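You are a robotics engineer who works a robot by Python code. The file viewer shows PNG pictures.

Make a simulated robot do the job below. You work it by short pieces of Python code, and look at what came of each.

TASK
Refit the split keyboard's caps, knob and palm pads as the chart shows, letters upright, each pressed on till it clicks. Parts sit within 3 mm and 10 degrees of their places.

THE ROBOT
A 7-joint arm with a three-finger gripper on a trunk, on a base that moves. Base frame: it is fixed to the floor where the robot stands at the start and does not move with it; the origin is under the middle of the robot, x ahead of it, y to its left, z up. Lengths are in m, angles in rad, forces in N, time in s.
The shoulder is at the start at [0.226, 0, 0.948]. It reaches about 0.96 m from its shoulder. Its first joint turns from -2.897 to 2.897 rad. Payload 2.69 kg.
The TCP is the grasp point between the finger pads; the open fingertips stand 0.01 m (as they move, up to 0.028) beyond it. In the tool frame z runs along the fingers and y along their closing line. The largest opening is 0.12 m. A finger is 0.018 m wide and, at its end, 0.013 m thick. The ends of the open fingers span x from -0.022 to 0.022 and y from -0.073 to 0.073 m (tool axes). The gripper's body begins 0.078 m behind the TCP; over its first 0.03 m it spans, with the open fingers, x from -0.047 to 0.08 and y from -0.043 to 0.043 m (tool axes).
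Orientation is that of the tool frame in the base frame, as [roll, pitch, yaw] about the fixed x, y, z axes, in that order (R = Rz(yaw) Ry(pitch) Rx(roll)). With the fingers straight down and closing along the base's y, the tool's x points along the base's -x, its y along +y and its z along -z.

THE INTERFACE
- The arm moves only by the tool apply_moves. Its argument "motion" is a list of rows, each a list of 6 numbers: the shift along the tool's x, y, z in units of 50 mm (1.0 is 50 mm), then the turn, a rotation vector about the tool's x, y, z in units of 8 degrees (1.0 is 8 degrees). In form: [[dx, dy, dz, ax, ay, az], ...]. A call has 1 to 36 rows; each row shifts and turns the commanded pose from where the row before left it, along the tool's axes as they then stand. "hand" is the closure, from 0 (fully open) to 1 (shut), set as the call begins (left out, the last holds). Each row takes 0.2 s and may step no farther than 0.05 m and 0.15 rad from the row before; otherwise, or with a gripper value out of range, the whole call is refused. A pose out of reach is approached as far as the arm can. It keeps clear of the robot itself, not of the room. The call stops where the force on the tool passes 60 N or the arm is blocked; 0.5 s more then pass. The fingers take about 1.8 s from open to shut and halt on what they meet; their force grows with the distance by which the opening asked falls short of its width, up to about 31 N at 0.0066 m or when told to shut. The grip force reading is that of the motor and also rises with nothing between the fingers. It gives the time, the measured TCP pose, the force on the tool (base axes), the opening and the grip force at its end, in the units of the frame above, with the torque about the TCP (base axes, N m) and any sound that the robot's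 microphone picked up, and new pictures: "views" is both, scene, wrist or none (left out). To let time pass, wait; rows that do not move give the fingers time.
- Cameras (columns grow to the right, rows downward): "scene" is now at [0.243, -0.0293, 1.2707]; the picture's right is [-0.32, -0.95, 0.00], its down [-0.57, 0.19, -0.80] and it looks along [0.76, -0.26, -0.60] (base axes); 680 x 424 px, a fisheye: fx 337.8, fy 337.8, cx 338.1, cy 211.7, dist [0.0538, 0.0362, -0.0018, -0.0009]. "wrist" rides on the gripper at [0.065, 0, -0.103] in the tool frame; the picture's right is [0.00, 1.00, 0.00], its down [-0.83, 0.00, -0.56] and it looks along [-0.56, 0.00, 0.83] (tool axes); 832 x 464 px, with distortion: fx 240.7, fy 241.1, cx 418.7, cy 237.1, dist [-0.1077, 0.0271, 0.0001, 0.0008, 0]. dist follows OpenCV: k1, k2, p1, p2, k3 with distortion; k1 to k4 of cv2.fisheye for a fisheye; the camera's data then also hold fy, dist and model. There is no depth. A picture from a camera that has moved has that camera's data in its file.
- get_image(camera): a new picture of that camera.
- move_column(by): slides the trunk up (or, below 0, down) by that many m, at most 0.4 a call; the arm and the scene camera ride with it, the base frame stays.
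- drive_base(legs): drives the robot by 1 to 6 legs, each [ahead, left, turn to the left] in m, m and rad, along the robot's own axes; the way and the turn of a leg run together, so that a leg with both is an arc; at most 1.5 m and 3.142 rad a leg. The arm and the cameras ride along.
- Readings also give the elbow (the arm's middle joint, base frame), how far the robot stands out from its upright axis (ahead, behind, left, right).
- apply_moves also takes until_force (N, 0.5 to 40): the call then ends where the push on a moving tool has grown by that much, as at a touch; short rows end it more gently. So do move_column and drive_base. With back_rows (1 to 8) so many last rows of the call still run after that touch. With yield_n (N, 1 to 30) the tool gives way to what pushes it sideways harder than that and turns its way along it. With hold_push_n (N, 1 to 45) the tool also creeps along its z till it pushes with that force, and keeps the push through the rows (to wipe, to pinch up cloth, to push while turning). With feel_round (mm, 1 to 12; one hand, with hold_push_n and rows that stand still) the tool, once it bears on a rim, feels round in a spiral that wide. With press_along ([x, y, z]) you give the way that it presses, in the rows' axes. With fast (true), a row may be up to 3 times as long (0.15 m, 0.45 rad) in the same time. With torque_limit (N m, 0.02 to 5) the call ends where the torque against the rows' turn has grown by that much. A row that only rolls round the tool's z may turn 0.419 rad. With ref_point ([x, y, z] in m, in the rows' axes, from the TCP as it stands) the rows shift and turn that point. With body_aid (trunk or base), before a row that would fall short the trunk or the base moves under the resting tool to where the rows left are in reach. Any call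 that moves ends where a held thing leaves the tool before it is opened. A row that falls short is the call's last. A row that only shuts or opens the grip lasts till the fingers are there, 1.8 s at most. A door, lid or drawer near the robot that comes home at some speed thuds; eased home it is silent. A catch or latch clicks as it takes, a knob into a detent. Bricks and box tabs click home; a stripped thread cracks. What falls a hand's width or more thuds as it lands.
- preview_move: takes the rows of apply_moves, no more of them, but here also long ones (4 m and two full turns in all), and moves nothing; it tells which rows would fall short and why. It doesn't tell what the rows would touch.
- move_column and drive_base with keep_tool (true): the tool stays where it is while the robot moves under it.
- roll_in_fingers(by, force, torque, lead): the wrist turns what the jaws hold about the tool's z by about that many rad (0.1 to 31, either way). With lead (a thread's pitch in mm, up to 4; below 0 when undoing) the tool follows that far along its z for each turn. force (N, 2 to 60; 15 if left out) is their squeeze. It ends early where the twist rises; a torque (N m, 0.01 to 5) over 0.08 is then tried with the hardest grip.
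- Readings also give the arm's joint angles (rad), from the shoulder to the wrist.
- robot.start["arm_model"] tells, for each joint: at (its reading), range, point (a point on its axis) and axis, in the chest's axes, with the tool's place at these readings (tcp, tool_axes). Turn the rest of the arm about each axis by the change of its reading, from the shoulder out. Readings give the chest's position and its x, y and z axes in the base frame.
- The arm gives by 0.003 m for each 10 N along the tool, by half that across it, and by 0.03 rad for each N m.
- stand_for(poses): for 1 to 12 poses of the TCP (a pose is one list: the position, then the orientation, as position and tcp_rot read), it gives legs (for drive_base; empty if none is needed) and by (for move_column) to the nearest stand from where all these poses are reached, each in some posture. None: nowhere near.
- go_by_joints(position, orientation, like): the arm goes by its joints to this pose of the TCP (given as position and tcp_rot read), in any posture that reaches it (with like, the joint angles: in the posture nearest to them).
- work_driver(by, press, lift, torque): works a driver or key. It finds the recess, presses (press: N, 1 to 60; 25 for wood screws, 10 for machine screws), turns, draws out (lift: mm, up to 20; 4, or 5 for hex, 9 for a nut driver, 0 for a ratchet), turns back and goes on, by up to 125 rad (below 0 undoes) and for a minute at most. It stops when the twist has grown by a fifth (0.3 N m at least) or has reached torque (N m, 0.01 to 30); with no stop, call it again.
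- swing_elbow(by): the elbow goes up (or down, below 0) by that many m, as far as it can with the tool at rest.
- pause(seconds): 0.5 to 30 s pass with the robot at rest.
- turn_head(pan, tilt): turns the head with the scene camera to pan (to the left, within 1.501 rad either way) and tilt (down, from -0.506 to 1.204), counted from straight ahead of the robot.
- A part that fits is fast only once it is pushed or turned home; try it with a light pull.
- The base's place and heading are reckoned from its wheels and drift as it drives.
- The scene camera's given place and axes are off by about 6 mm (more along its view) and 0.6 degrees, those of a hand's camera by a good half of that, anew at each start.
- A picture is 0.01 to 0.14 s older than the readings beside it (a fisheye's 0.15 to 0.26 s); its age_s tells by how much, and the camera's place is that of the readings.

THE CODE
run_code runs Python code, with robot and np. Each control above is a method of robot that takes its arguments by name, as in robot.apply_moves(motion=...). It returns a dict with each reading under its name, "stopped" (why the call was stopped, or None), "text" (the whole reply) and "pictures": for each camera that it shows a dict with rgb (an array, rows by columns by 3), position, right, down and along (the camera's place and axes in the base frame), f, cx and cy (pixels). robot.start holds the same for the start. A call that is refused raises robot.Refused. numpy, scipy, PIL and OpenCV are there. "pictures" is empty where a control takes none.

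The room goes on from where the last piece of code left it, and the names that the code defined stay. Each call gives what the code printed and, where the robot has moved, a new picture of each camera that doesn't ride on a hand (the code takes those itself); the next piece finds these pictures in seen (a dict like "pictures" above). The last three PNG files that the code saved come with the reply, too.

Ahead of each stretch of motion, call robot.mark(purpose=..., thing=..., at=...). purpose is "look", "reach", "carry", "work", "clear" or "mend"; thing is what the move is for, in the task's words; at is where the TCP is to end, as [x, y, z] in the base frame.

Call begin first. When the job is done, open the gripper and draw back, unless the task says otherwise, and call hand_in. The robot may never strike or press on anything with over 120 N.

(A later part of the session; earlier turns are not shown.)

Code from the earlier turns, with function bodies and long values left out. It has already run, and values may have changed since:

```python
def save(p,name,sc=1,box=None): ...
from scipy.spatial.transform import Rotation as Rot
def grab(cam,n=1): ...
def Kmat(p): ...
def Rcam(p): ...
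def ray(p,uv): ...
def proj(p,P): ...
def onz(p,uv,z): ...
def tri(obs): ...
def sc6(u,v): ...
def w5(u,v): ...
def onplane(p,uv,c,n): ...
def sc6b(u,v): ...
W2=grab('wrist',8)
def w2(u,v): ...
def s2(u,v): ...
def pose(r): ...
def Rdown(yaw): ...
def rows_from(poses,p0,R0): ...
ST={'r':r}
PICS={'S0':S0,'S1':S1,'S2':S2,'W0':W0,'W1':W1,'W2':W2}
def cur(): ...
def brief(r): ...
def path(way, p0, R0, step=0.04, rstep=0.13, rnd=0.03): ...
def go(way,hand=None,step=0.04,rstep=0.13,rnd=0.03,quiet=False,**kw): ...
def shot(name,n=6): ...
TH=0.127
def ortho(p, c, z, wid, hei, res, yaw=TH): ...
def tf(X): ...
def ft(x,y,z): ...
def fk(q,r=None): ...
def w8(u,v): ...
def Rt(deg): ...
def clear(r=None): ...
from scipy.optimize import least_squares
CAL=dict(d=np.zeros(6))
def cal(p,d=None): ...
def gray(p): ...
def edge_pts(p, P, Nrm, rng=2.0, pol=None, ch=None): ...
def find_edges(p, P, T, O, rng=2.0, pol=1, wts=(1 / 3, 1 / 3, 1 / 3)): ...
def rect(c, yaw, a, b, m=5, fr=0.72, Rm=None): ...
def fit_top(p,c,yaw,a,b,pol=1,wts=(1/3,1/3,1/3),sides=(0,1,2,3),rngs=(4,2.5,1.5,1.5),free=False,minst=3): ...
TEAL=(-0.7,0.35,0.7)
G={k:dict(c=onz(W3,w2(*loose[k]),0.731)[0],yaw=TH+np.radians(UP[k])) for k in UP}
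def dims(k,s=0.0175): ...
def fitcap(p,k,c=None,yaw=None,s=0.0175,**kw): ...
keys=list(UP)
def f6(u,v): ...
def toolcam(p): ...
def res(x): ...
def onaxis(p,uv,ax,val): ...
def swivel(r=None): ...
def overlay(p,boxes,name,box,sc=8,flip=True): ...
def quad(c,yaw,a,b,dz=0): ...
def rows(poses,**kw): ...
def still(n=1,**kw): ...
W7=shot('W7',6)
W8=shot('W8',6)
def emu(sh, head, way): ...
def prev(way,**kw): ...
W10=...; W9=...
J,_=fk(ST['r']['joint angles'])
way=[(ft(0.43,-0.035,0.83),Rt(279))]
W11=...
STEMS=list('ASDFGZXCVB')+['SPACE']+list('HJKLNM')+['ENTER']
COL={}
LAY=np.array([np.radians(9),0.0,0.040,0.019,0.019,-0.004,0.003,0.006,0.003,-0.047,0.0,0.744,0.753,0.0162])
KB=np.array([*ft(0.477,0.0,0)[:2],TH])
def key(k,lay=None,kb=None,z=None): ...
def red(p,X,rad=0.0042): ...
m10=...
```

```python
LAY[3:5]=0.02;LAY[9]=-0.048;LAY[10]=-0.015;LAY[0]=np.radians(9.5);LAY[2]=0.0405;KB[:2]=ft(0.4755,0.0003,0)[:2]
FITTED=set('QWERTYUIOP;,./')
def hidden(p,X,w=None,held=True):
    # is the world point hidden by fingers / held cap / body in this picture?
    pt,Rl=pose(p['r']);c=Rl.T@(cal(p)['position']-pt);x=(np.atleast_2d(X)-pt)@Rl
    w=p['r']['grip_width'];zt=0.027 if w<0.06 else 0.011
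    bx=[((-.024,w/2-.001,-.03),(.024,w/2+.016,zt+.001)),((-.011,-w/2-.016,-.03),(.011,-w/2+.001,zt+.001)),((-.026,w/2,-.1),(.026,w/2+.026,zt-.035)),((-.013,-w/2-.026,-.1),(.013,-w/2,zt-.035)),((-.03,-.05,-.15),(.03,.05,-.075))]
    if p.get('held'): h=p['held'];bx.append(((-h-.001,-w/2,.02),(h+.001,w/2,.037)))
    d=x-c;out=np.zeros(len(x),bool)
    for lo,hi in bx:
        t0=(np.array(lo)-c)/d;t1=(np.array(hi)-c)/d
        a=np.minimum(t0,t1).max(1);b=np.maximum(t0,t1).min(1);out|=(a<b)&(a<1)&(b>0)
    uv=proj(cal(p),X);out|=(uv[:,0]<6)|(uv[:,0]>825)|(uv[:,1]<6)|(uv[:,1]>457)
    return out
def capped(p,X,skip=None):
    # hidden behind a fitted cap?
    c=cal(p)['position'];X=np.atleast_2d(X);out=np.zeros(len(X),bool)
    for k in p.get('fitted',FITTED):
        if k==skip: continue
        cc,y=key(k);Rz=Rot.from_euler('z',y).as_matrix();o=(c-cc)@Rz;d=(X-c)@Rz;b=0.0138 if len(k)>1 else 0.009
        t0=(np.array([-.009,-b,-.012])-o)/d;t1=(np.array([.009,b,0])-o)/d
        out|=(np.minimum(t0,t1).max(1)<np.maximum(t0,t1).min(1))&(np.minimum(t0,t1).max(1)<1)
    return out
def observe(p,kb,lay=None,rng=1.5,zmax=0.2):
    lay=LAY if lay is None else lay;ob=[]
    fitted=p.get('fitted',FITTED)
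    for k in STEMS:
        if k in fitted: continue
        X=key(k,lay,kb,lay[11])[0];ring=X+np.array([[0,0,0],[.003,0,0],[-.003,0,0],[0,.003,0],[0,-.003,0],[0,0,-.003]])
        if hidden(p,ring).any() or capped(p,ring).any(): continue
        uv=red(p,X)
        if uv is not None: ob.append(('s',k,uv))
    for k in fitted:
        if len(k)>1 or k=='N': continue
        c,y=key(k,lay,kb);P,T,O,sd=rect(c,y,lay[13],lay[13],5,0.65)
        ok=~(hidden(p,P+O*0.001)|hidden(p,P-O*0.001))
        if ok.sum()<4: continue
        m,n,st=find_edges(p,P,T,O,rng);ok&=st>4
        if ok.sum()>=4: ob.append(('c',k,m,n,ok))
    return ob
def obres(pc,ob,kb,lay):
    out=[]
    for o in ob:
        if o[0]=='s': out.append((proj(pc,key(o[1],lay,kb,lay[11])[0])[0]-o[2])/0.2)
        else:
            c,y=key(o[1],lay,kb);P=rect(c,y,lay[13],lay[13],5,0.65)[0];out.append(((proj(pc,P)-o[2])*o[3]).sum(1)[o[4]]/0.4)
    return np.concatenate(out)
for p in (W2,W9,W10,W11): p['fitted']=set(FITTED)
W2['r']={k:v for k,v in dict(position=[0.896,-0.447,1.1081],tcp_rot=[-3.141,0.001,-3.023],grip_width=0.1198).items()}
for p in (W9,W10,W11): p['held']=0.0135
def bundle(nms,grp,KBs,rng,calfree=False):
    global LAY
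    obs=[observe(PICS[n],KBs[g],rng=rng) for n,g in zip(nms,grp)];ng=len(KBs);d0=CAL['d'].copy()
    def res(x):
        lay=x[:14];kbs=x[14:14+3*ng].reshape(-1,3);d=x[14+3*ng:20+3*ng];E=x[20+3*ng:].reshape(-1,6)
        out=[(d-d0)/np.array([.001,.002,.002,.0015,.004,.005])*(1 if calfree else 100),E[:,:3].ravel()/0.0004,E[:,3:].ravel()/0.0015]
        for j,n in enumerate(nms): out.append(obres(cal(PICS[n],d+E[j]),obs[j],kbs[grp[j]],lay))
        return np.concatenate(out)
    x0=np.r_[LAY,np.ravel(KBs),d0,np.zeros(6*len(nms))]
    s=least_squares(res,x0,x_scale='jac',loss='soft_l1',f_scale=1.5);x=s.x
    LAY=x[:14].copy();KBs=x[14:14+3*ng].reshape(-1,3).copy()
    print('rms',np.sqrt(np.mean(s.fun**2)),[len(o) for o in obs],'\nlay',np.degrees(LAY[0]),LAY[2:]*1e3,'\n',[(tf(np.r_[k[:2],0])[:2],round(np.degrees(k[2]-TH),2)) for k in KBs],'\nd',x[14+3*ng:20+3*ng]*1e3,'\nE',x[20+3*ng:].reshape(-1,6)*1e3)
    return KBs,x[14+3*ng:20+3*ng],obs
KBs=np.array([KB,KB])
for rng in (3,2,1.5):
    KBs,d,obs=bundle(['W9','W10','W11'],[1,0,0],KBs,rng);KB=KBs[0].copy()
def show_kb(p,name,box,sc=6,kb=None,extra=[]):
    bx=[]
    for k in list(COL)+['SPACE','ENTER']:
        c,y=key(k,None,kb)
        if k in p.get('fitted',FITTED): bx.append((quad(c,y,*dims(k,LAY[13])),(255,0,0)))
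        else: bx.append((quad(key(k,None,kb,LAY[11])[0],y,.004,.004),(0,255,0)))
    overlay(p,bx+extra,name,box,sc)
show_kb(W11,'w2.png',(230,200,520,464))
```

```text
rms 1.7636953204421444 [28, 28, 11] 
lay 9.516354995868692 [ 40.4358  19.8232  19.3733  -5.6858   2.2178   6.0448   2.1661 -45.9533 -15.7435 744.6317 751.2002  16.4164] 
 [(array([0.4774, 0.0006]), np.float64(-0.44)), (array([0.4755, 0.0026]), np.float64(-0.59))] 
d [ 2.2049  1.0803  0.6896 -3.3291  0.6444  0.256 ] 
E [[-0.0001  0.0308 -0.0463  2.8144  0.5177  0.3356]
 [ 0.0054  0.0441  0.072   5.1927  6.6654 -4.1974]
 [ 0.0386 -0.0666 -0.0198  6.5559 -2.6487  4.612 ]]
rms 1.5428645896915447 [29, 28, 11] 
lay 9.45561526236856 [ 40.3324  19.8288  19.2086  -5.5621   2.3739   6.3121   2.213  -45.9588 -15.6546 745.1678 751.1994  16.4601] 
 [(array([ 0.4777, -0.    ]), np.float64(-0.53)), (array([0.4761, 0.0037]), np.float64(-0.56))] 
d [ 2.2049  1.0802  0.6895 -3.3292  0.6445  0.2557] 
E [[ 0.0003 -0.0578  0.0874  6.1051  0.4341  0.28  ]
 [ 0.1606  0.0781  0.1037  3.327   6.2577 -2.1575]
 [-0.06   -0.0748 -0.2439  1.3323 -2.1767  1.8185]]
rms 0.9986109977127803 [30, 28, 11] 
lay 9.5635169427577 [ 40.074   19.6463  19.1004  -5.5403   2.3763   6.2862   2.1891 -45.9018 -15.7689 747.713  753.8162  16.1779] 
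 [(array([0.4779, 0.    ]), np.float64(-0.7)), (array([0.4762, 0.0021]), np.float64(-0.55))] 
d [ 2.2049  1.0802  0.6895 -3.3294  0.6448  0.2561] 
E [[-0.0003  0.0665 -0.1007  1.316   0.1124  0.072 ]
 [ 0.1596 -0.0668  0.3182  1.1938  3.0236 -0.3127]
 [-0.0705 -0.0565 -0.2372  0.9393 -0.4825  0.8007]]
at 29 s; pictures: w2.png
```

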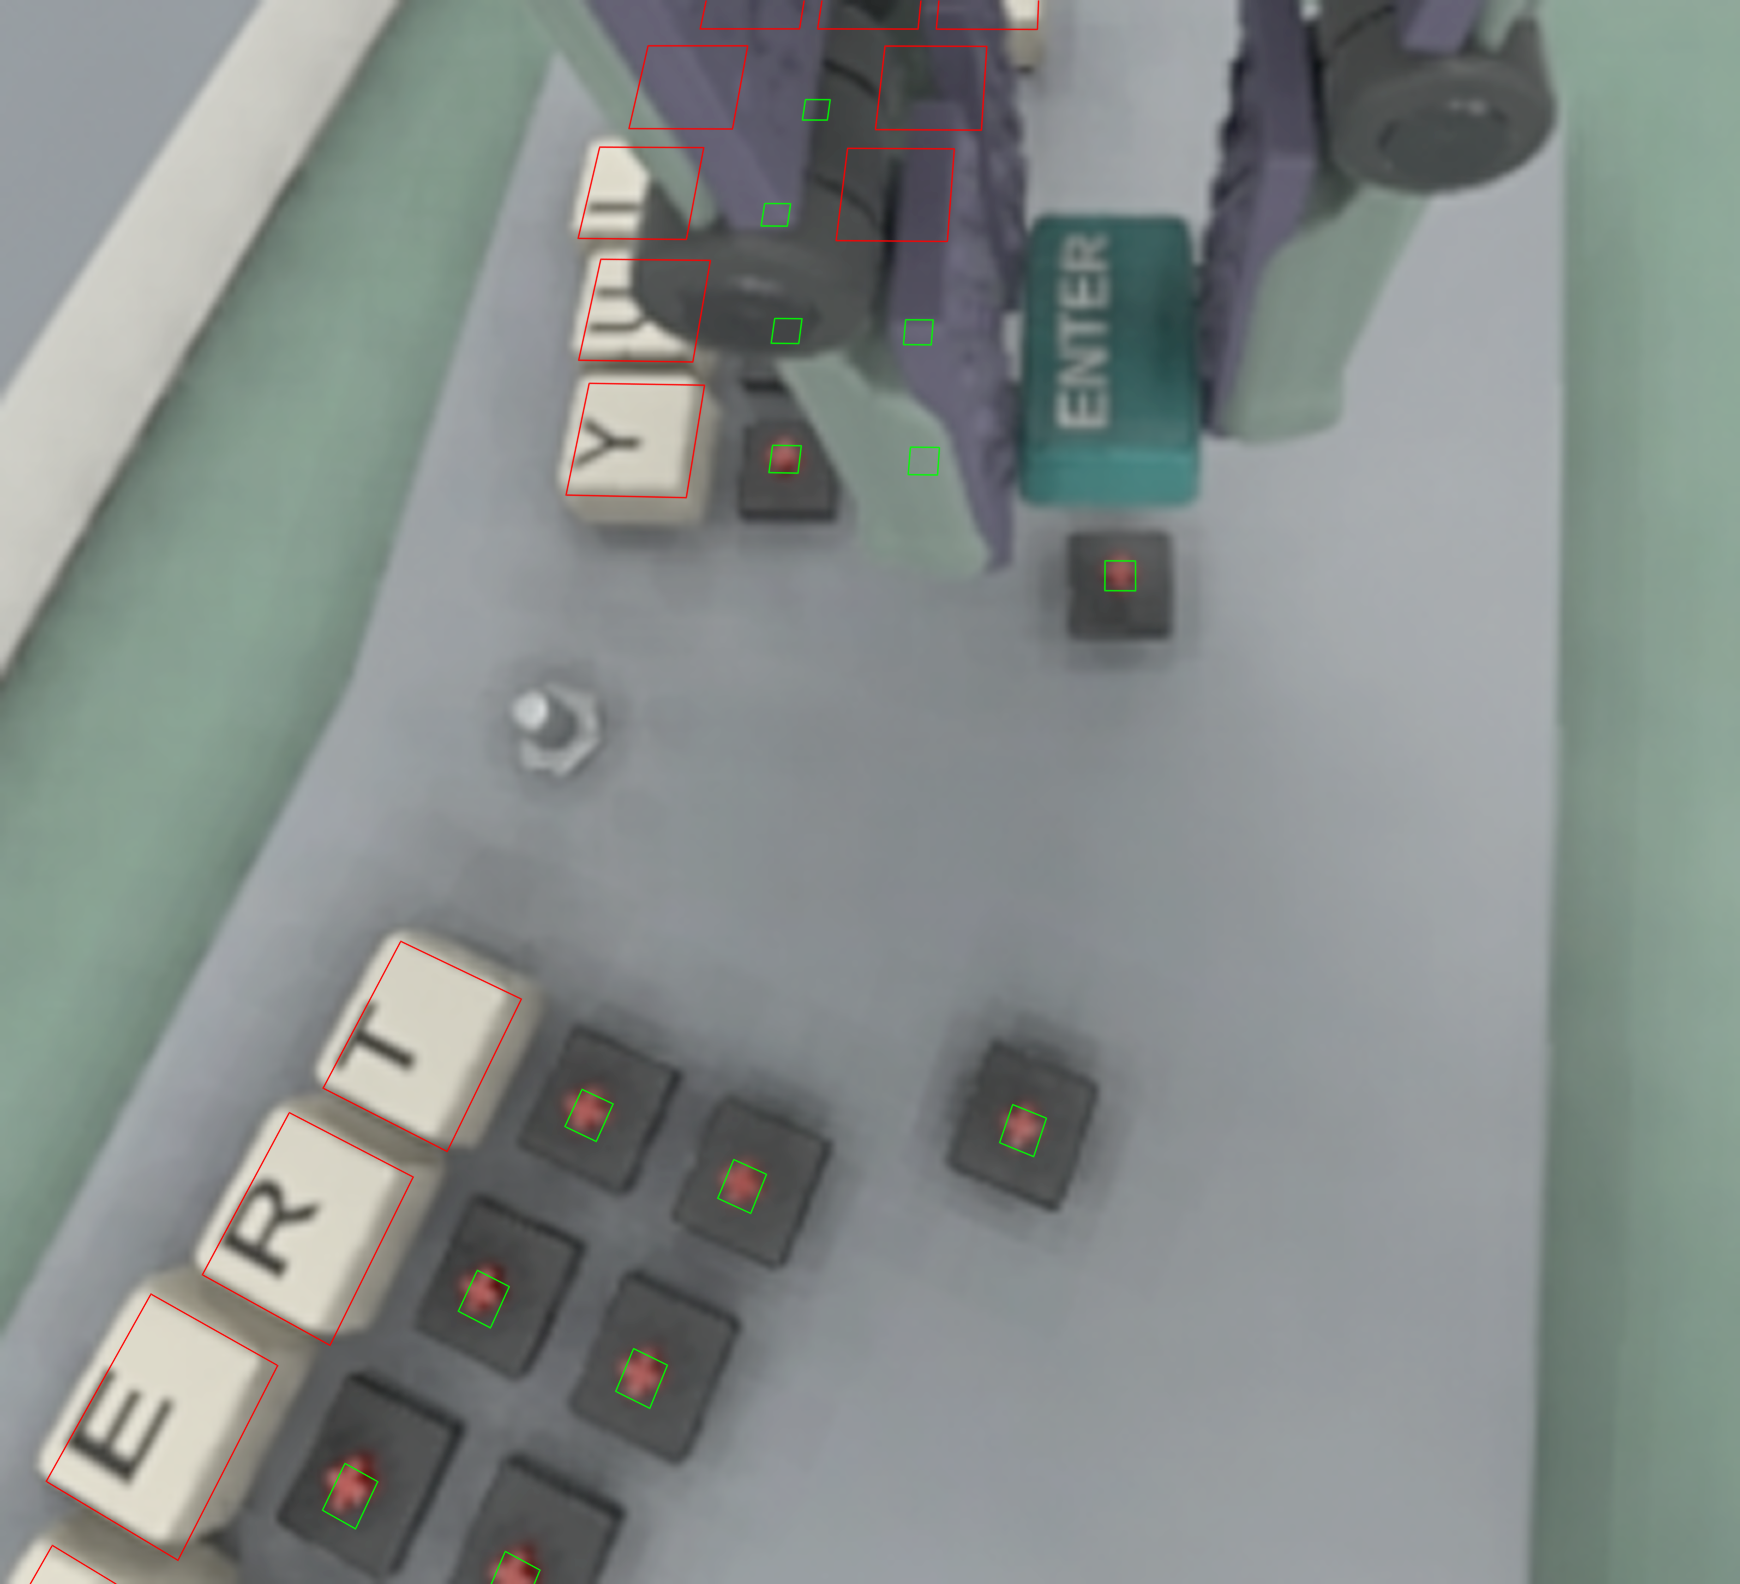

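```python
def cal(p,d=None):
    d=CAL['d']+p.get('E',0) if d is None else d
    R=Rcam(p);R2=R@Rot.from_rotvec(d[3:]).as_matrix()
    q=dict(p);q['position']=p['position']+R@d[:3];q['right'],q['down'],q['along']=R2.T
    return q
def bundle(nms,grp,KBs,rng,calfree=False,verbose=True):
    global LAY
    obs=[observe(PICS[n],KBs[g],rng=rng) for n,g in zip(nms,grp)];ng=len(KBs);d0=CAL['d'].copy()
    x0=np.r_[LAY,np.ravel(KBs),d0,np.concatenate([PICS[n].get('E',np.zeros(6)) for n in nms])]
    def res(y):
        x=x0+y*1e-3
        lay=x[:14];kbs=x[14:14+3*ng].reshape(-1,3);d=x[14+3*ng:20+3*ng];E=x[20+3*ng:].reshape(-1,6)
        out=[(d-d0)/np.array([.001,.002,.002,.0015,.004,.005])*(1 if calfree else 100),E[:,:3].ravel()/0.0004,E[:,3:].ravel()/0.0015]
        for j,n in enumerate(nms):
            e=obres(cal(PICS[n],d+E[j]),obs[j],kbs[grp[j]],lay);out.append(np.sign(e)*np.sqrt(2*(np.sqrt(1+e*e)-1)))
        return np.concatenate(out)
    s=least_squares(res,np.zeros(len(x0)),method='lm');x=x0+s.x*1e-3
    LAY=x[:14].copy();KBs=x[14:14+3*ng].reshape(-1,3).copy()
    for j,n in enumerate(nms): PICS[n]['E']=x[20+3*ng:].reshape(-1,6)[j]
    if calfree: CAL['d']=x[14+3*ng:20+3*ng].copy()
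    if verbose:
        sd=np.sqrt(np.diag(np.linalg.inv(s.jac.T@s.jac)))
        print('rms',np.sqrt(np.mean(s.fun**2)),[len(o) for o in obs],'\nlay',np.degrees(LAY[0]),LAY[2:]*1e3,'\n',[(tf(np.r_[k[:2],0])[:2],round(np.degrees(k[2]-TH),2)) for k in KBs],'\nd',x[14+3*ng:20+3*ng]*1e3,'\nE',x[20+3*ng:].reshape(-1,6)*1e3)
    return KBs,obs
LAY[12]=0.756
for i,rng in enumerate((1.5,1.5,1.2,1.2)):
    KBs,obs=bundle(['W9','W10','W11'],[1,0,0],KBs,rng,verbose=i in(0,3));KB=KBs[0].copy()
show_kb(W11,'w2.png',(230,200,520,464))
show_kb(W10,'w.png',(420,230,640,464),7)
```

```text
Traceback (most recent call last):
  File "code26", line 28, in <module>
    KBs,obs=bundle(['W9','W10','W11'],[1,0,0],KBs,rng,verbose=i in(0,3));KB=KBs[0].copy()
            ~~~~~~^^^^^^^^^^^^^^^^^^^^^^^^^^^^^^^^^^^^^^^^^^^^^^^^^^^^^^
  File "code26", line 23, in bundle
    sd=np.sqrt(np.diag(np.linalg.inv(s.jac.T@s.jac)))
                       ~~~~~~~~~~~~~^^^^^^^^^^^^^^^
numpy.linalg.LinAlgError: Singular matrix
at 29 s; pictures: none, as the robot has not moved
```

```python
def bundle(nms,grp,KBs,rng,calfree=False,verbose=True):
    global LAY
    obs=[observe(PICS[n],KBs[g],rng=rng) for n,g in zip(nms,grp)];ng=len(KBs);d0=CAL['d'].copy()
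    x0=np.r_[LAY,np.ravel(KBs),d0,np.concatenate([PICS[n].get('E',np.zeros(6)) for n in nms])]
    def res(y):
        x=x0+y*1e-3
        lay=x[:14];kbs=x[14:14+3*ng].reshape(-1,3);d=x[14+3*ng:20+3*ng];E=x[20+3*ng:].reshape(-1,6)
        out=[y[:14]*0.02,(d-d0)/np.array([.001,.002,.002,.0015,.004,.005])*(1 if calfree else 100),E[:,:3].ravel()/0.0004,E[:,3:].ravel()/0.0015]
        for j,n in enumerate(nms):
            e=obres(cal(PICS[n],d+E[j]),obs[j],kbs[grp[j]],lay);out.append(e*np.sqrt(2/(np.sqrt(1+e*e)+1)))
        return np.concatenate(out)
    y=np.zeros(len(x0))
    for it in range(8):
        r0=res(y);Jm=np.stack([(res(y+np.eye(len(y))[i]*1e-3)-r0)/1e-3 for i in range(len(y))],1)
        dy=np.linalg.lstsq(Jm,-r0,rcond=None)[0];y+=dy*0.9
        if np.abs(dy).max()<0.02: break
    x=x0+y*1e-3
    LAY=x[:14].copy();KBs=x[14:14+3*ng].reshape(-1,3).copy()
    for j,n in enumerate(nms): PICS[n]['E']=x[20+3*ng:].reshape(-1,6)[j]
    if calfree: CAL['d']=x[14+3*ng:20+3*ng].copy()
    if verbose:
        sd=np.sqrt(np.diag(np.linalg.inv(Jm.T@Jm)))
        print('rms',np.sqrt(np.mean(r0**2)),[len(o) for o in obs],'\nlay',np.degrees(LAY[0]),LAY[2:]*1e3,'\nsd',sd[2:14],'\n',[(tf(np.r_[k[:2],0])[:2],round(np.degrees(k[2]-TH),2)) for k in KBs],'\nd',x[14+3*ng:20+3*ng]*1e3,'\nE',x[20+3*ng:].reshape(-1,6)*1e3)
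    return KBs,obs
LAY[1]=0
for i,rng in enumerate((1.5,1.5,1.2,1.2)):
    KBs,obs=bundle(['W9','W10','W11'],[1,0,0],KBs,rng,verbose=i in(0,3));KB=KBs[0].copy()
show_kb(W11,'w2.png',(230,200,520,464))
show_kb(W10,'w.png',(420,230,640,464),7)
```

```text
rms 0.357901253546952 [29, 28, 12] 
lay 9.962405660559277 [ 40.0468  19.529   19.5697  -5.9516   2.0229   6.0099   2.0262 -46.1121 -16.1155 747.8412 756.0539  16.0883] 
sd [0.1157 0.0543 0.0621 0.1456 0.1153 0.0853 0.071  0.1703 0.1218 0.8394 0.8052 0.0575] 
 [(array([ 0.4781, -0.0001]), np.float64(-0.81)), (array([0.4765, 0.0018]), np.float64(-0.58))] 
d [ 2.2049  1.08    0.6894 -3.3296  0.6455  0.2567] 
E [[ 0.0067 -0.0469  0.0664 -0.0122  0.1951  0.1412]
 [ 0.3179 -0.0889  0.2612  0.1767  2.2719  0.5923]
 [-0.2065 -0.0023 -0.4228  0.8984 -0.1184  0.3417]]
rms 0.3556465790835746 [29, 28, 12] 
lay 9.964680113071852 [ 40.0466  19.5264  19.5652  -5.9519   2.0213   6.0064   2.0265 -46.0983 -16.1207 747.8821 756.0919  16.0864] 
sd [0.1157 0.0547 0.0624 0.1458 0.1153 0.0853 0.071  0.1715 0.1211 0.8419 0.8078 0.0579] 
 [(array([ 0.4781, -0.0001]), np.float64(-0.81)), (array([0.4765, 0.0018]), np.float64(-0.58))] 
d [ 2.2049  1.08    0.6894 -3.3296  0.6453  0.2566] 
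E [[ 0.0068 -0.0444  0.0627 -0.0039  0.2038  0.1469]
 [ 0.3084 -0.0845  0.2554  0.1548  2.2471  0.5857]
 [-0.1987 -0.0049 -0.4102  0.966  -0.1058  0.3478]]
at 29 s; pictures: w2.png, w.png
```

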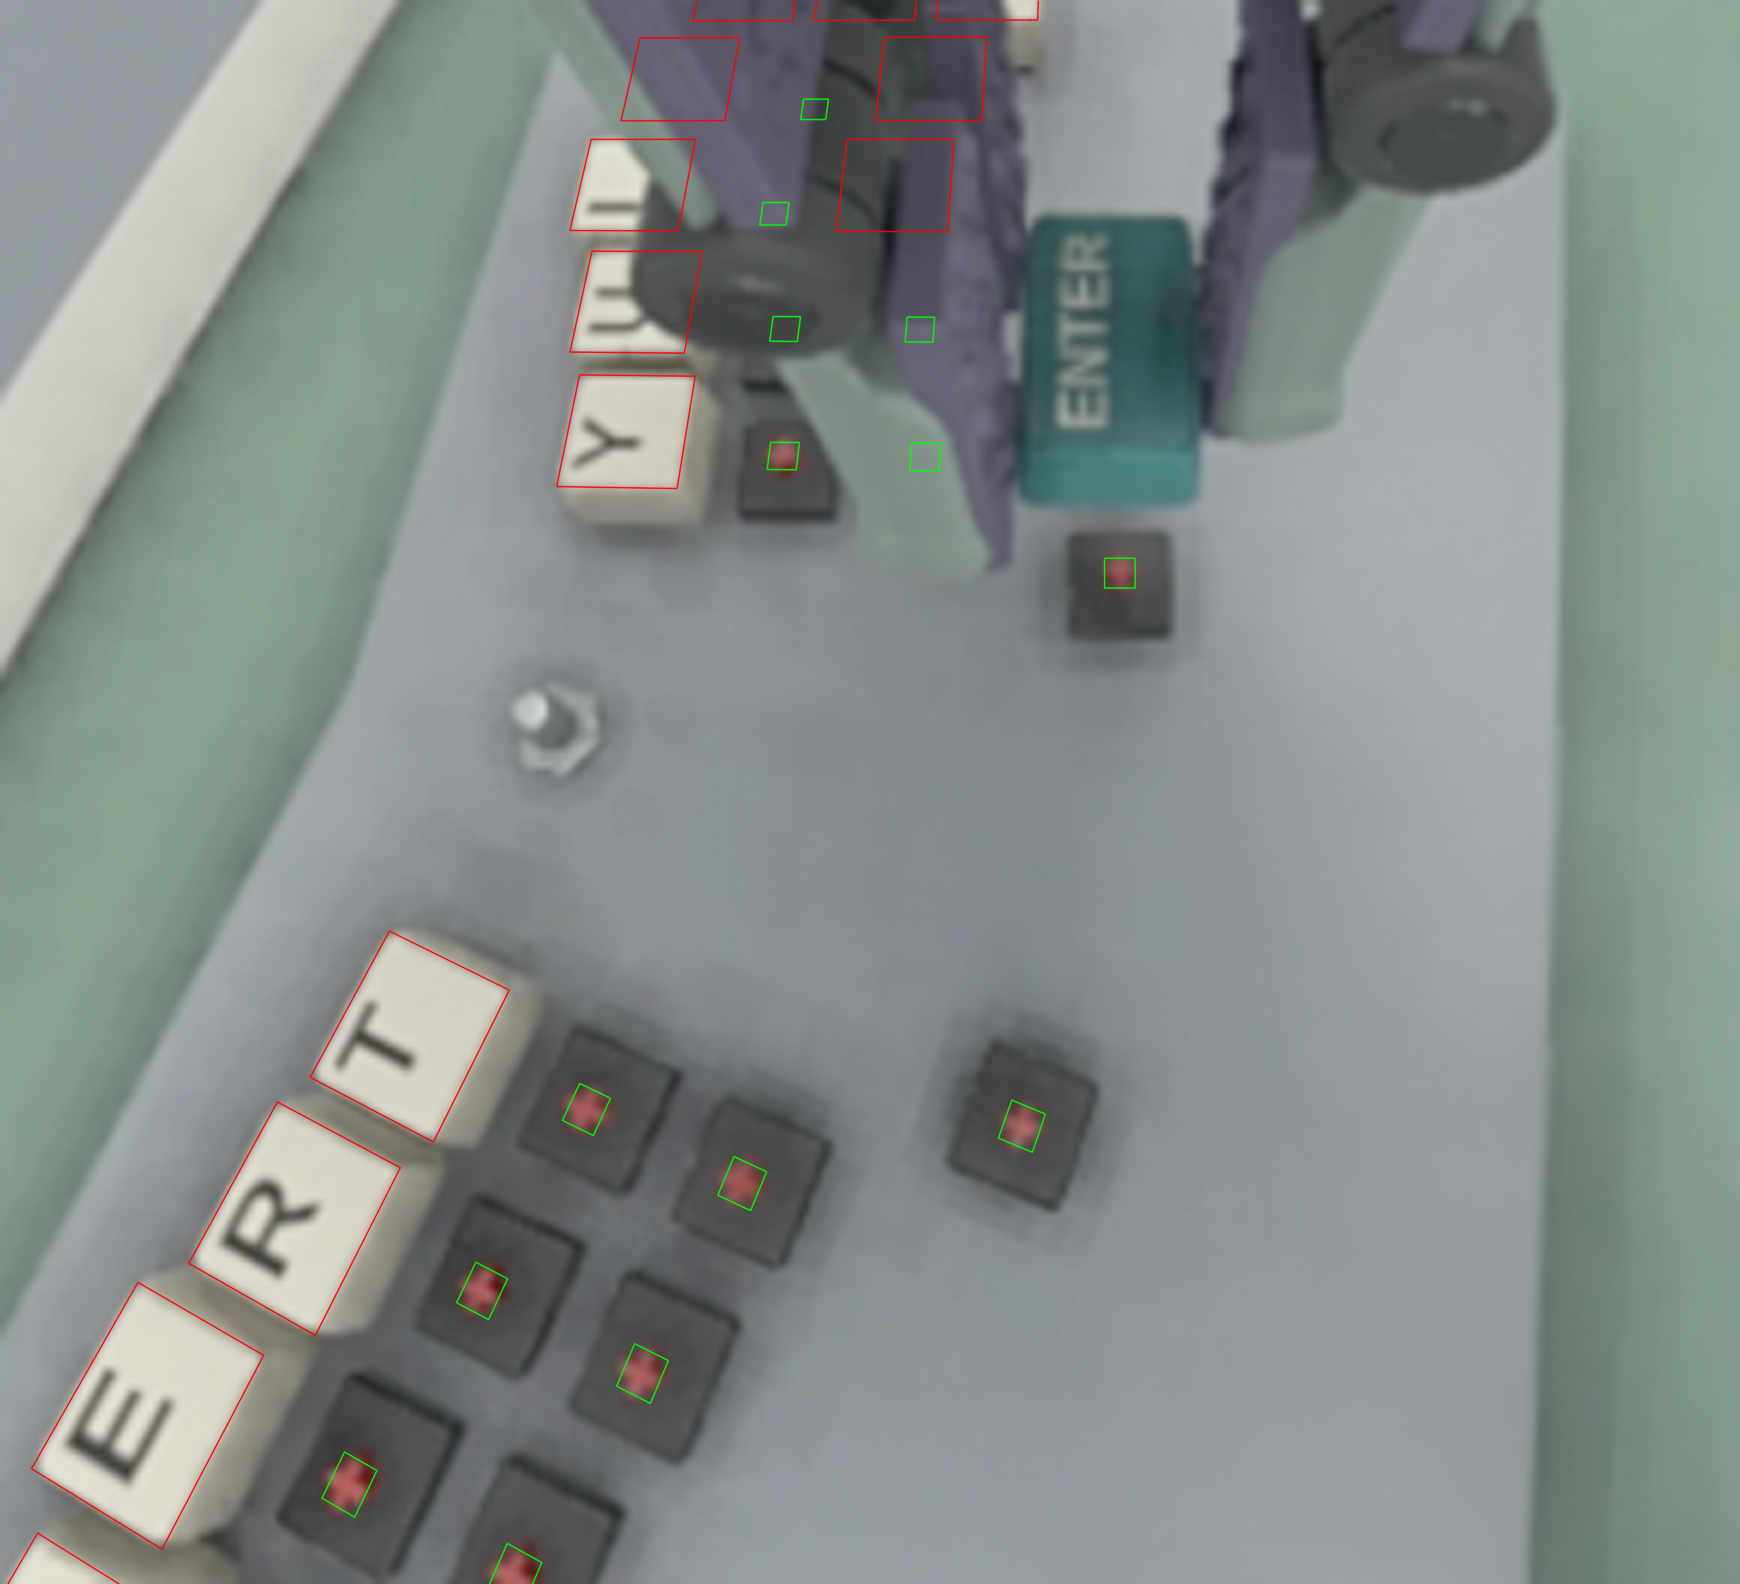

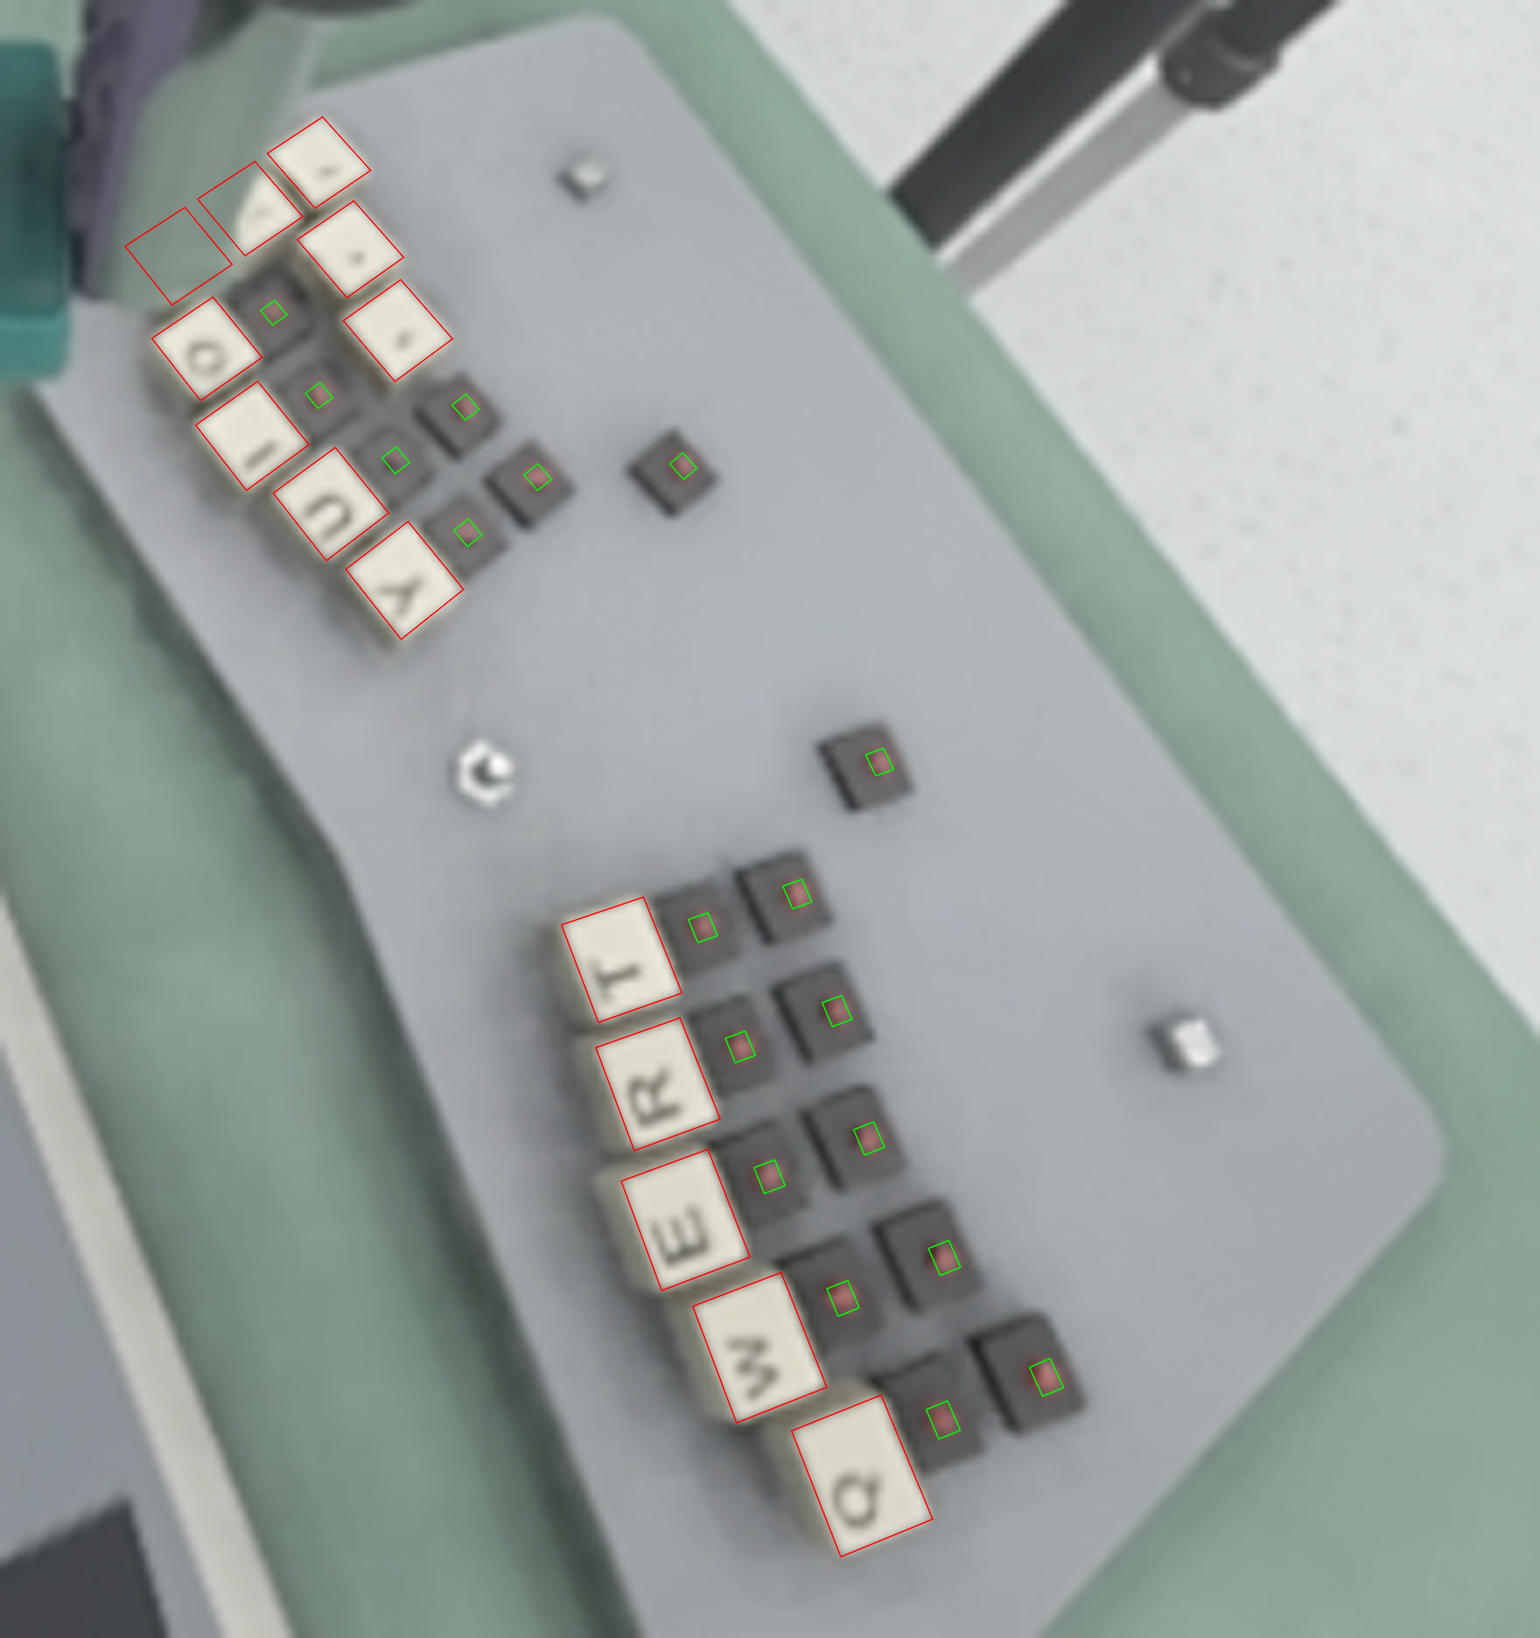

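```python
LAY[[0,2,3,4,5,6,7,8,9,10]]=[np.radians(10),.040,.0195,.0195,-.006,.002,.006,.002,-.046,-.016]
DZ=LAY[12]-LAY[11]
def locate(p,kb=None,zfree=True,verbose=True,rngs=(2.0,1.3,1.2)):
    # keyboard pose (x,y,yaw,dz) in this picture's own reading frame
    kb=(KB if kb is None else kb).copy();p['E']=np.zeros(6);lay=LAY.copy();x=np.zeros(6)
    for rng in rngs:
        ob=observe(p,kb+x[:3]*1e-3,lay+np.r_[np.zeros(11),x[3],x[3],0]*1e-3,rng)
        def res(y):
            l=lay.copy();l[11:13]+=y[3]*1e-3
            e=obres(cal(p),ob,kb+y[:3]*1e-3,l);return np.r_[e*np.sqrt(2/(np.sqrt(1+e*e)+1)),y[3]/(0.7 if zfree else 0.01),y[2]/10,y[4:]]
        s=least_squares(res,x,diff_step=None);x=s.x
    sd=np.sqrt(np.diag(np.linalg.inv(s.jac.T@s.jac)))
    if verbose: print('  kb shift mm',x[:2],'yaw %.2f dz %.2f'%(np.degrees(x[2]*1e-3),x[3]),'sd',sd[:4],'rms %.2f'%np.sqrt(np.mean(s.fun**2)),''.join(o[1][0] if o[0]=='c' else o[1][0].lower() for o in ob))
    p['kb']=kb+x[:3]*1e-3;p['dz']=x[3]*1e-3
    return p['kb'],p['dz']
for n in ('W10','W11'): locate(PICS[n])
# joint refit of loose caps with the close pictures
def loose_bundle(nms,ks,zprior=None):
    F={}
    for n in nms:
        p=PICS[n]
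        for k in ks:
            if k not in p.get('loose',ks): continue
            P=rect(G[k]['c'],G[k]['yaw'],*dims(k,0.019),3)[0]
            if hidden(p,P).any(): continue
            o=fitcap(p,k,s=0.0161,free=True,rngs=(2,1.3,1.2))
            if o['rms']<0.22 and o['nok']>20: F[n,k]=o
    x0=np.r_[G[ks[0]]['c'][2],0,np.concatenate([[*G[k]['c'][:2],G[k]['yaw']] for k in ks]),np.zeros(6*len(nms))];m=2+3*len(ks)
    def res(y):
        x=x0+y*1e-3;C=x[2:m].reshape(-1,3);E=x[m:].reshape(-1,6);out=[y[2:m]*1e-3,E[:,:3].ravel()/0.0003,E[:,3:].ravel()/0.0012]
        for j,n in enumerate(nms):
            pc=cal(PICS[n],CAL['d']+E[j])
            for i,k in enumerate(ks):
                if (n,k) in F:
                    o=F[n,k];P=rect(np.array([C[i,0],C[i,1],x[0]]),C[i,2],*dims(k,0.0161+o['ds']),7)[0]
                    out.append(((proj(pc,P)-o['m'])*o['n']).sum(1)[o['ok']]/0.4)
        return np.concatenate(out)+0
    s=least_squares(lambda y:np.r_[res(y),y[1]],np.zeros(len(x0)));x=x0+s.x*1e-3
    print('z',x[0],np.sqrt(np.diag(np.linalg.inv(s.jac.T@s.jac)))[0],'E',x[m:].reshape(-1,6)*1e3,len(F))
    return x[0],{k:x[2+3*i:5+3*i] for i,k in enumerate(ks)}
ZL,CC=loose_bundle(['W3','W4','W5','W6','W7'],[k for k in keys if k!='ENTER'])
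def held(p,k,zt,rel,wts=None,verbose=True,rngs=(2.5,1.5,1.2)):
    # cap pose in the world for this picture: top face zt along tool z ; rel = cap up-heading minus tool yaw
    pt,Rl=pose(p['r']);c=pt+Rl@np.array([0,0,zt]);yaw=np.arctan2(Rl[1,1],Rl[0,1])-np.pi/2+rel
    o=fit_top(p,c,yaw,*dims(k,0.0161),wts=wts or (TEAL if len(k)>1 else (1/3,1/3,1/3)),rngs=rngs,free=True,minst=1.5)
    o['t']=Rl.T@(o['c']-pt);o['rel']=o['yaw']-yaw+rel
    if verbose: print('  held',o['t']*1e3,'rel %.2f ds %.2f rms %.2f n %d'%(np.degrees(o['rel']),o['ds']*1e3,o['rms'],o['nok']))
    return o
for n in ('W7','W8','W9','W10','W11'):
    PICS[n]['E']=np.zeros(6);o=held(PICS[n],'ENTER',PICS[n]['r']['position'][2]-ZL if n=='W7' else 0.7535-ZL,np.pi/2)
overlay(W11,[(quad(o['c'],o['yaw'],*dims('ENTER',0.0161+o['ds'])),(255,0,0)),(quad(o['c'],o['yaw'],*dims('ENTER',0.0175),-0.011),(255,255,0))],'w2.png',(375,220,455,320),12)
```

```text
kb shift mm [-0.8111  0.4614] yaw -0.04 dz 0.95 sd [0.0736 0.0378 0.5674 0.1577] rms 0.33 asdfgzxcvbshjknme.O,EITUYRWQ
  kb shift mm [ 0.2556 -0.2955] yaw 0.04 dz -0.14 sd [0.0845 0.0436 0.9749 0.1663] rms 0.50 dfgvbseETYR
z 0.7324053223365546 0.33420444909132824 E [[ 0.0299 -0.0659 -0.0135  0.4455 -0.4085  1.1081]
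 [-0.1704  0.3149  0.0172 -1.7703 -0.2445 -0.4946]
 [ 0.3209 -0.118   0.1343  0.0177  1.3535 -0.0924]
 [ 0.1775 -0.0554  0.0491  0.2492  0.4863 -0.2607]
 [-0.4052 -0.1354 -0.2275  0.4033 -1.0555  0.0255]] 28
  held [ 0.2956  0.5971 21.9943] rel 89.91 ds 0.46 rms 0.23 n 28
  held [-0.3216 -0.0614 21.0947] rel 90.00 ds 0.93 rms 0.48 n 23
  held [-11017.5469    -33.5652     -0.8535] rel -28.59 ds 0.00 rms 0.00 n 0
  held [-0.2662  0.4133 21.0939] rel 89.60 ds 0.05 rms 0.47 n 17
  held [ 0.0087 -0.0827 21.0946] rel 89.67 ds 0.15 rms 0.41 n 15
at 29 s; pictures: w2.png
```

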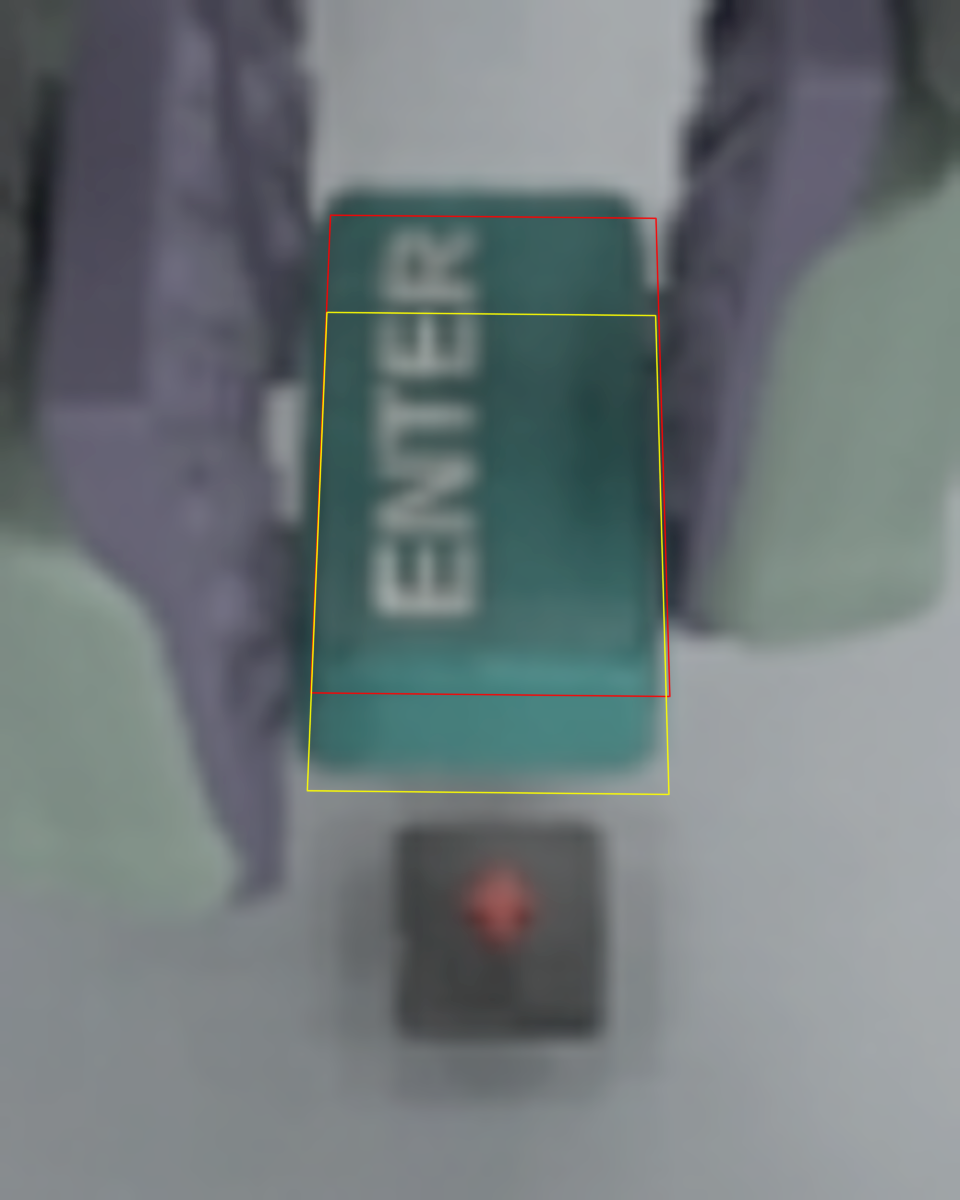

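```python
TC=[]
for n in ['W3','W4','W5','W6','W7','W8','W9','W10','W11']:
    t=toolcam(PICS[n]);TC.append(np.r_[t['position'],Rot.from_matrix(Rcam(t)).as_rotvec()]);print(n,TC[-1]*1e3)
q=robot.get_image(camera='wrist');print(q['text'],q['taken'],q['pictures']['wrist']['position'],W11['position'])
```

```text
W3 [  64.3177   -0.9773 -102.4783 -463.1619 -460.0991 1517.2494]
W4 [  65.719     0.7707 -101.6056 -461.692  -462.889  1516.1526]
W5 [  64.7183   -0.5192 -102.6651 -462.4603 -463.0441 1515.0595]
W6 [  65.1042   -1.1438 -102.1343 -463.0532 -462.1562 1516.5564]
W7 [  64.2991   -0.3937  -99.7998 -463.3698 -461.6219 1516.5435]
W8 [  65.3939   -1.4013 -102.8992 -463.2208 -461.5726 1518.4361]
W9 [  65.3114    0.6671 -103.1717 -462.4007 -460.0546 1516.3444]
W10 [  64.0564    0.1625 -104.4722 -459.7752 -462.6105 1518.1655]
W11 [  63.5126   -1.0243 -102.2372 -463.9466 -460.3131 1514.6384]
taken  [ 0.7456 -0.2442  0.9333] [ 0.7456 -0.2442  0.9333]
at 29 s; pictures: none, as the robot has not moved
```

```python
RCT=np.array([[0,-0.8302,-0.5574],[1,0,0],[0,-0.5574,0.8302]]);RCT=Rot.from_rotvec(np.mean(TC,0)[3:]).as_matrix();PCT=np.array([0.065,0,-0.103])
print(RCT,np.mean(TC,0)[:3])
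def ppose(p):
    Rl=Rcam(p)@RCT.T;return p['position']-Rl@PCT,Rl
for k in 'BGF':
    print(k,[proj(cal(p),fitcap(p,k,s=0.0161,free=True)['c'])[0] for p in (W7,W8)])
for n in ['W6','W7','W8']: print(n,ppose(PICS[n])[0],PICS[n]['r']['position'],[ (fitcap(PICS[n],k,s=0.0161,free=True)['c']-G[k]['c'])[:2]*1e3 for k in 'BG'])
```

```text
[[ 0.0043 -0.8308 -0.5566]
 [ 1.      0.0039  0.0018]
 [ 0.0007 -0.5566  0.8308]] [ 0.0647 -0.0004 -0.1024]
B [array([303.7176, 175.3707]), array([302.7555, 175.9544])]
G [array([413.7556, 112.3287]), array([412.8855, 112.58  ])]
F [array([431.3815, 292.1043]), array([431.1068, 292.8501])]
W6 [ 1.1695 -0.3387  0.7722] [1.1683, -0.3387, 0.773] [array([0.131 , 0.2972]), array([0.0856, 0.5028])]
W7 [ 1.1688 -0.3375  0.7512] [1.1685, -0.3383, 0.7544] [array([-0.7642,  0.5419]), array([-0.2262,  0.8442])]
W8 [ 1.1691 -0.3392  0.7534] [1.1677, -0.3388, 0.7535] [array([ 1.1796, -0.1334]), array([ 0.3938, -0.4512])]
at 29 s; pictures: none, as the robot has not moved
```

```python
def ppose(p):
    # tool pose that belongs to the picture (with its correction E)
    pc=cal(p);Rc=Rcam(pc)@Rot.from_rotvec(CAL['d'][3:]).as_matrix().T;pos=pc['position']-Rc@CAL['d'][:3]
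    Rl=Rc@RCT.T;return pos-Rl@PCT,Rl
_pose=pose
def hidden(p,X):
    pt,Rl=ppose(p);c=Rl.T@(cal(p)['position']-pt);x=(np.atleast_2d(X)-pt)@Rl
    w=p['r']['grip_width'];zt=0.027 if w<0.07 else 0.011
    bx=[((-.024,w/2-.0005,-.03),(.024,w/2+.016,zt+.001)),((-.011,-w/2-.016,-.03),(.011,-w/2+.0005,zt+.001)),((-.026,w/2,-.1),(.026,w/2+.026,zt-.035)),((-.013,-w/2-.026,-.1),(.013,-w/2,zt-.035)),((-.03,-.05,-.15),(.03,.05,-.075))]
    if p.get('held'): h=p['held'];bx.append(((-h-.002,-w/2,.02),(h+.002,w/2,.037)))
    d=x-c;out=np.zeros(len(x),bool)
    for lo,hi in bx:
        t0=(np.array(lo)-c)/d;t1=(np.array(hi)-c)/d
        a=np.minimum(t0,t1).max(1);b=np.maximum(t0,t1).min(1);out|=(a<b)&(a<1)&(b>0)
    uv=proj(cal(p),X);out|=(uv[:,0]<6)|(uv[:,0]>825)|(uv[:,1]<6)|(uv[:,1]>457)
    return out
def loose_bundle(nms,ks):
    F={}
    for n in nms:
        p=PICS[n]
        for k in ks:
            if k not in p.get('loose',ks): continue
            P=rect(G[k]['c'],G[k]['yaw'],*dims(k,0.019),3)[0]
            if hidden(p,P).any(): continue
            o=fitcap(p,k,s=0.0161,free=True,rngs=(2.5,1.3,1.2))
            if o['rms']<0.22 and o['nok']>20: F[n,k]=o
    x0=np.r_[G[ks[0]]['c'][2],0,np.concatenate([[*G[k]['c'][:2],G[k]['yaw']] for k in ks]),np.zeros(6*len(nms))];m=2+3*len(ks)
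    def res(y):
        x=x0+y*1e-3;C=x[2:m].reshape(-1,3);E=x[m:].reshape(-1,6);out=[y[2:m]*1e-3,E[:,:3].ravel()/0.0007,E[:,3:].ravel()/0.0012]
        for j,n in enumerate(nms):
            pc=cal(PICS[n],CAL['d']+E[j])
            for i,k in enumerate(ks):
                if (n,k) in F:
                    o=F[n,k];P=rect(np.array([C[i,0],C[i,1],x[0]]),C[i,2],*dims(k,0.0161+o['ds']),7)[0]
                    out.append(((proj(pc,P)-o['m'])*o['n']).sum(1)[o['ok']]/0.4)
        return np.concatenate(out)
    s=least_squares(lambda y:np.r_[res(y),y[1]],np.zeros(len(x0)));x=x0+s.x*1e-3
    print('z',x[0],np.sqrt(np.diag(np.linalg.inv(s.jac.T@s.jac)))[0],'E',x[m:].reshape(-1,6)*1e3,len(F))
    for j,n in enumerate(nms): PICS[n]['E']=x[m:].reshape(-1,6)[j]
    print({n:np.round(np.mean([F[a]['ds'] for a in F if a[0]==n])*1e3,2) for n in nms})
    return x[0],{k:x[2+3*i:5+3*i] for i,k in enumerate(ks)}
nms=['W3','W4','W5','W6','W7','W8']
for it in range(2):
    ZL,CC=loose_bundle(nms,[k for k in keys if k!='ENTER'])
    for k in G:
        G[k]['c'][2]=ZL
        if k in CC: G[k]['c'][:2]=CC[k][:2];G[k]['yaw']=CC[k][2]
for n in ('W6','W7','W8'):
    p=PICS[n];pt,Rl=ppose(p);o=fitcap(p,'ENTER',s=0.0161,free=True);print(n,pt,Rl.T@(o['c']-pt)*1e3,o['ds']*1e3,o['rms'])
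# silhouette rows of the held cap
for n in ('W7','W8','W10','W11'):
    g=PICS[n]['rgb'].astype(float)[::-1,::-1][:,416:424].mean(1);g=g[:,0]/g[:,1];d=np.diff(g)
    print(n,np.round(d[231:241],2),np.round(d[280:289],2))
```

```text
z 0.7322145926026727 0.4319750865289589 E [[ 0.0924  0.0051 -0.3431  0.2141 -0.6054  1.1427]
 [-0.3491  0.6705 -0.4017 -0.5131  0.0813 -0.413 ]
 [ 0.4477 -0.1769 -0.1606  0.3833  0.4813 -0.6403]
 [ 0.0311 -0.2095 -0.0702  0.0989  0.0001  0.0378]
 [-0.755  -0.3613 -0.3161  0.1911 -0.3384  0.0772]
 [ 0.4278 -0.1337  1.155  -0.0063  0.6517  0.0696]] 28
{'W3': np.float64(0.5), 'W4': np.float64(0.3), 'W5': np.float64(0.18), 'W6': np.float64(-0.11), 'W7': np.float64(-0.22), 'W8': np.float64(0.24)}
z 0.7324111805017506 0.43177725974322284 E [[ 0.0225 -0.0176 -0.259   0.1782 -0.6179  1.084 ]
 [-0.3529  0.6429 -0.3748 -0.655   0.0771 -0.3708]
 [ 0.4178 -0.1786 -0.1518  0.1567  0.5626 -0.5703]
 [ 0.0574 -0.1607 -0.1166  0.0797 -0.0024  0.0285]
 [-0.6943 -0.2868 -0.4449  0.1643 -0.3521  0.0603]
 [ 0.411  -0.1283  1.2616 -0.0497  0.5357 -0.0069]] 28
{'W3': np.float64(0.51), 'W4': np.float64(0.36), 'W5': np.float64(0.18), 'W6': np.float64(-0.11), 'W7': np.float64(-0.2), 'W8': np.float64(0.11)}
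W6 [ 1.1694 -0.3389  0.7722] [-0.1458  1.1246 39.7687] 0.7759391595057658 0.2733741355198816
W7 [ 1.1696 -0.3381  0.7514] [ 0.961   0.9242 19.0229] 0.49250989505797177 0.22547991612269053
W8 [ 1.1686 -0.3386  0.7523] [-0.1836  1.4107 19.8888] 0.6434568542554667 0.48877537320003445
W7 [ 0.   -0.01 -0.03 -0.08 -0.02 -0.08 -0.05 -0.01 -0.    0.  ] [ 0.02  0.    0.03  0.16  0.12  0.04  0.    0.01 -0.  ]
W8 [ 0.01 -0.04 -0.04  0.01 -0.1  -0.06 -0.02  0.01  0.    0.  ] [ 0.01  0.02  0.06  0.17  0.1   0.03 -0.    0.01  0.01]
W10 [ 0.    0.   -0.01 -0.05 -0.14 -0.1  -0.01  0.    0.    0.01] [0.01 0.02 0.07 0.1  0.09 0.05 0.02 0.   0.  ]
W11 [-0.   -0.   -0.02 -0.06 -0.18 -0.18 -0.03 -0.01  0.    0.  ] [ 0.01  0.02  0.08  0.16  0.15  0.09  0.03  0.01 -0.  ]
at 29 s; pictures: none, as the robot has not moved
```

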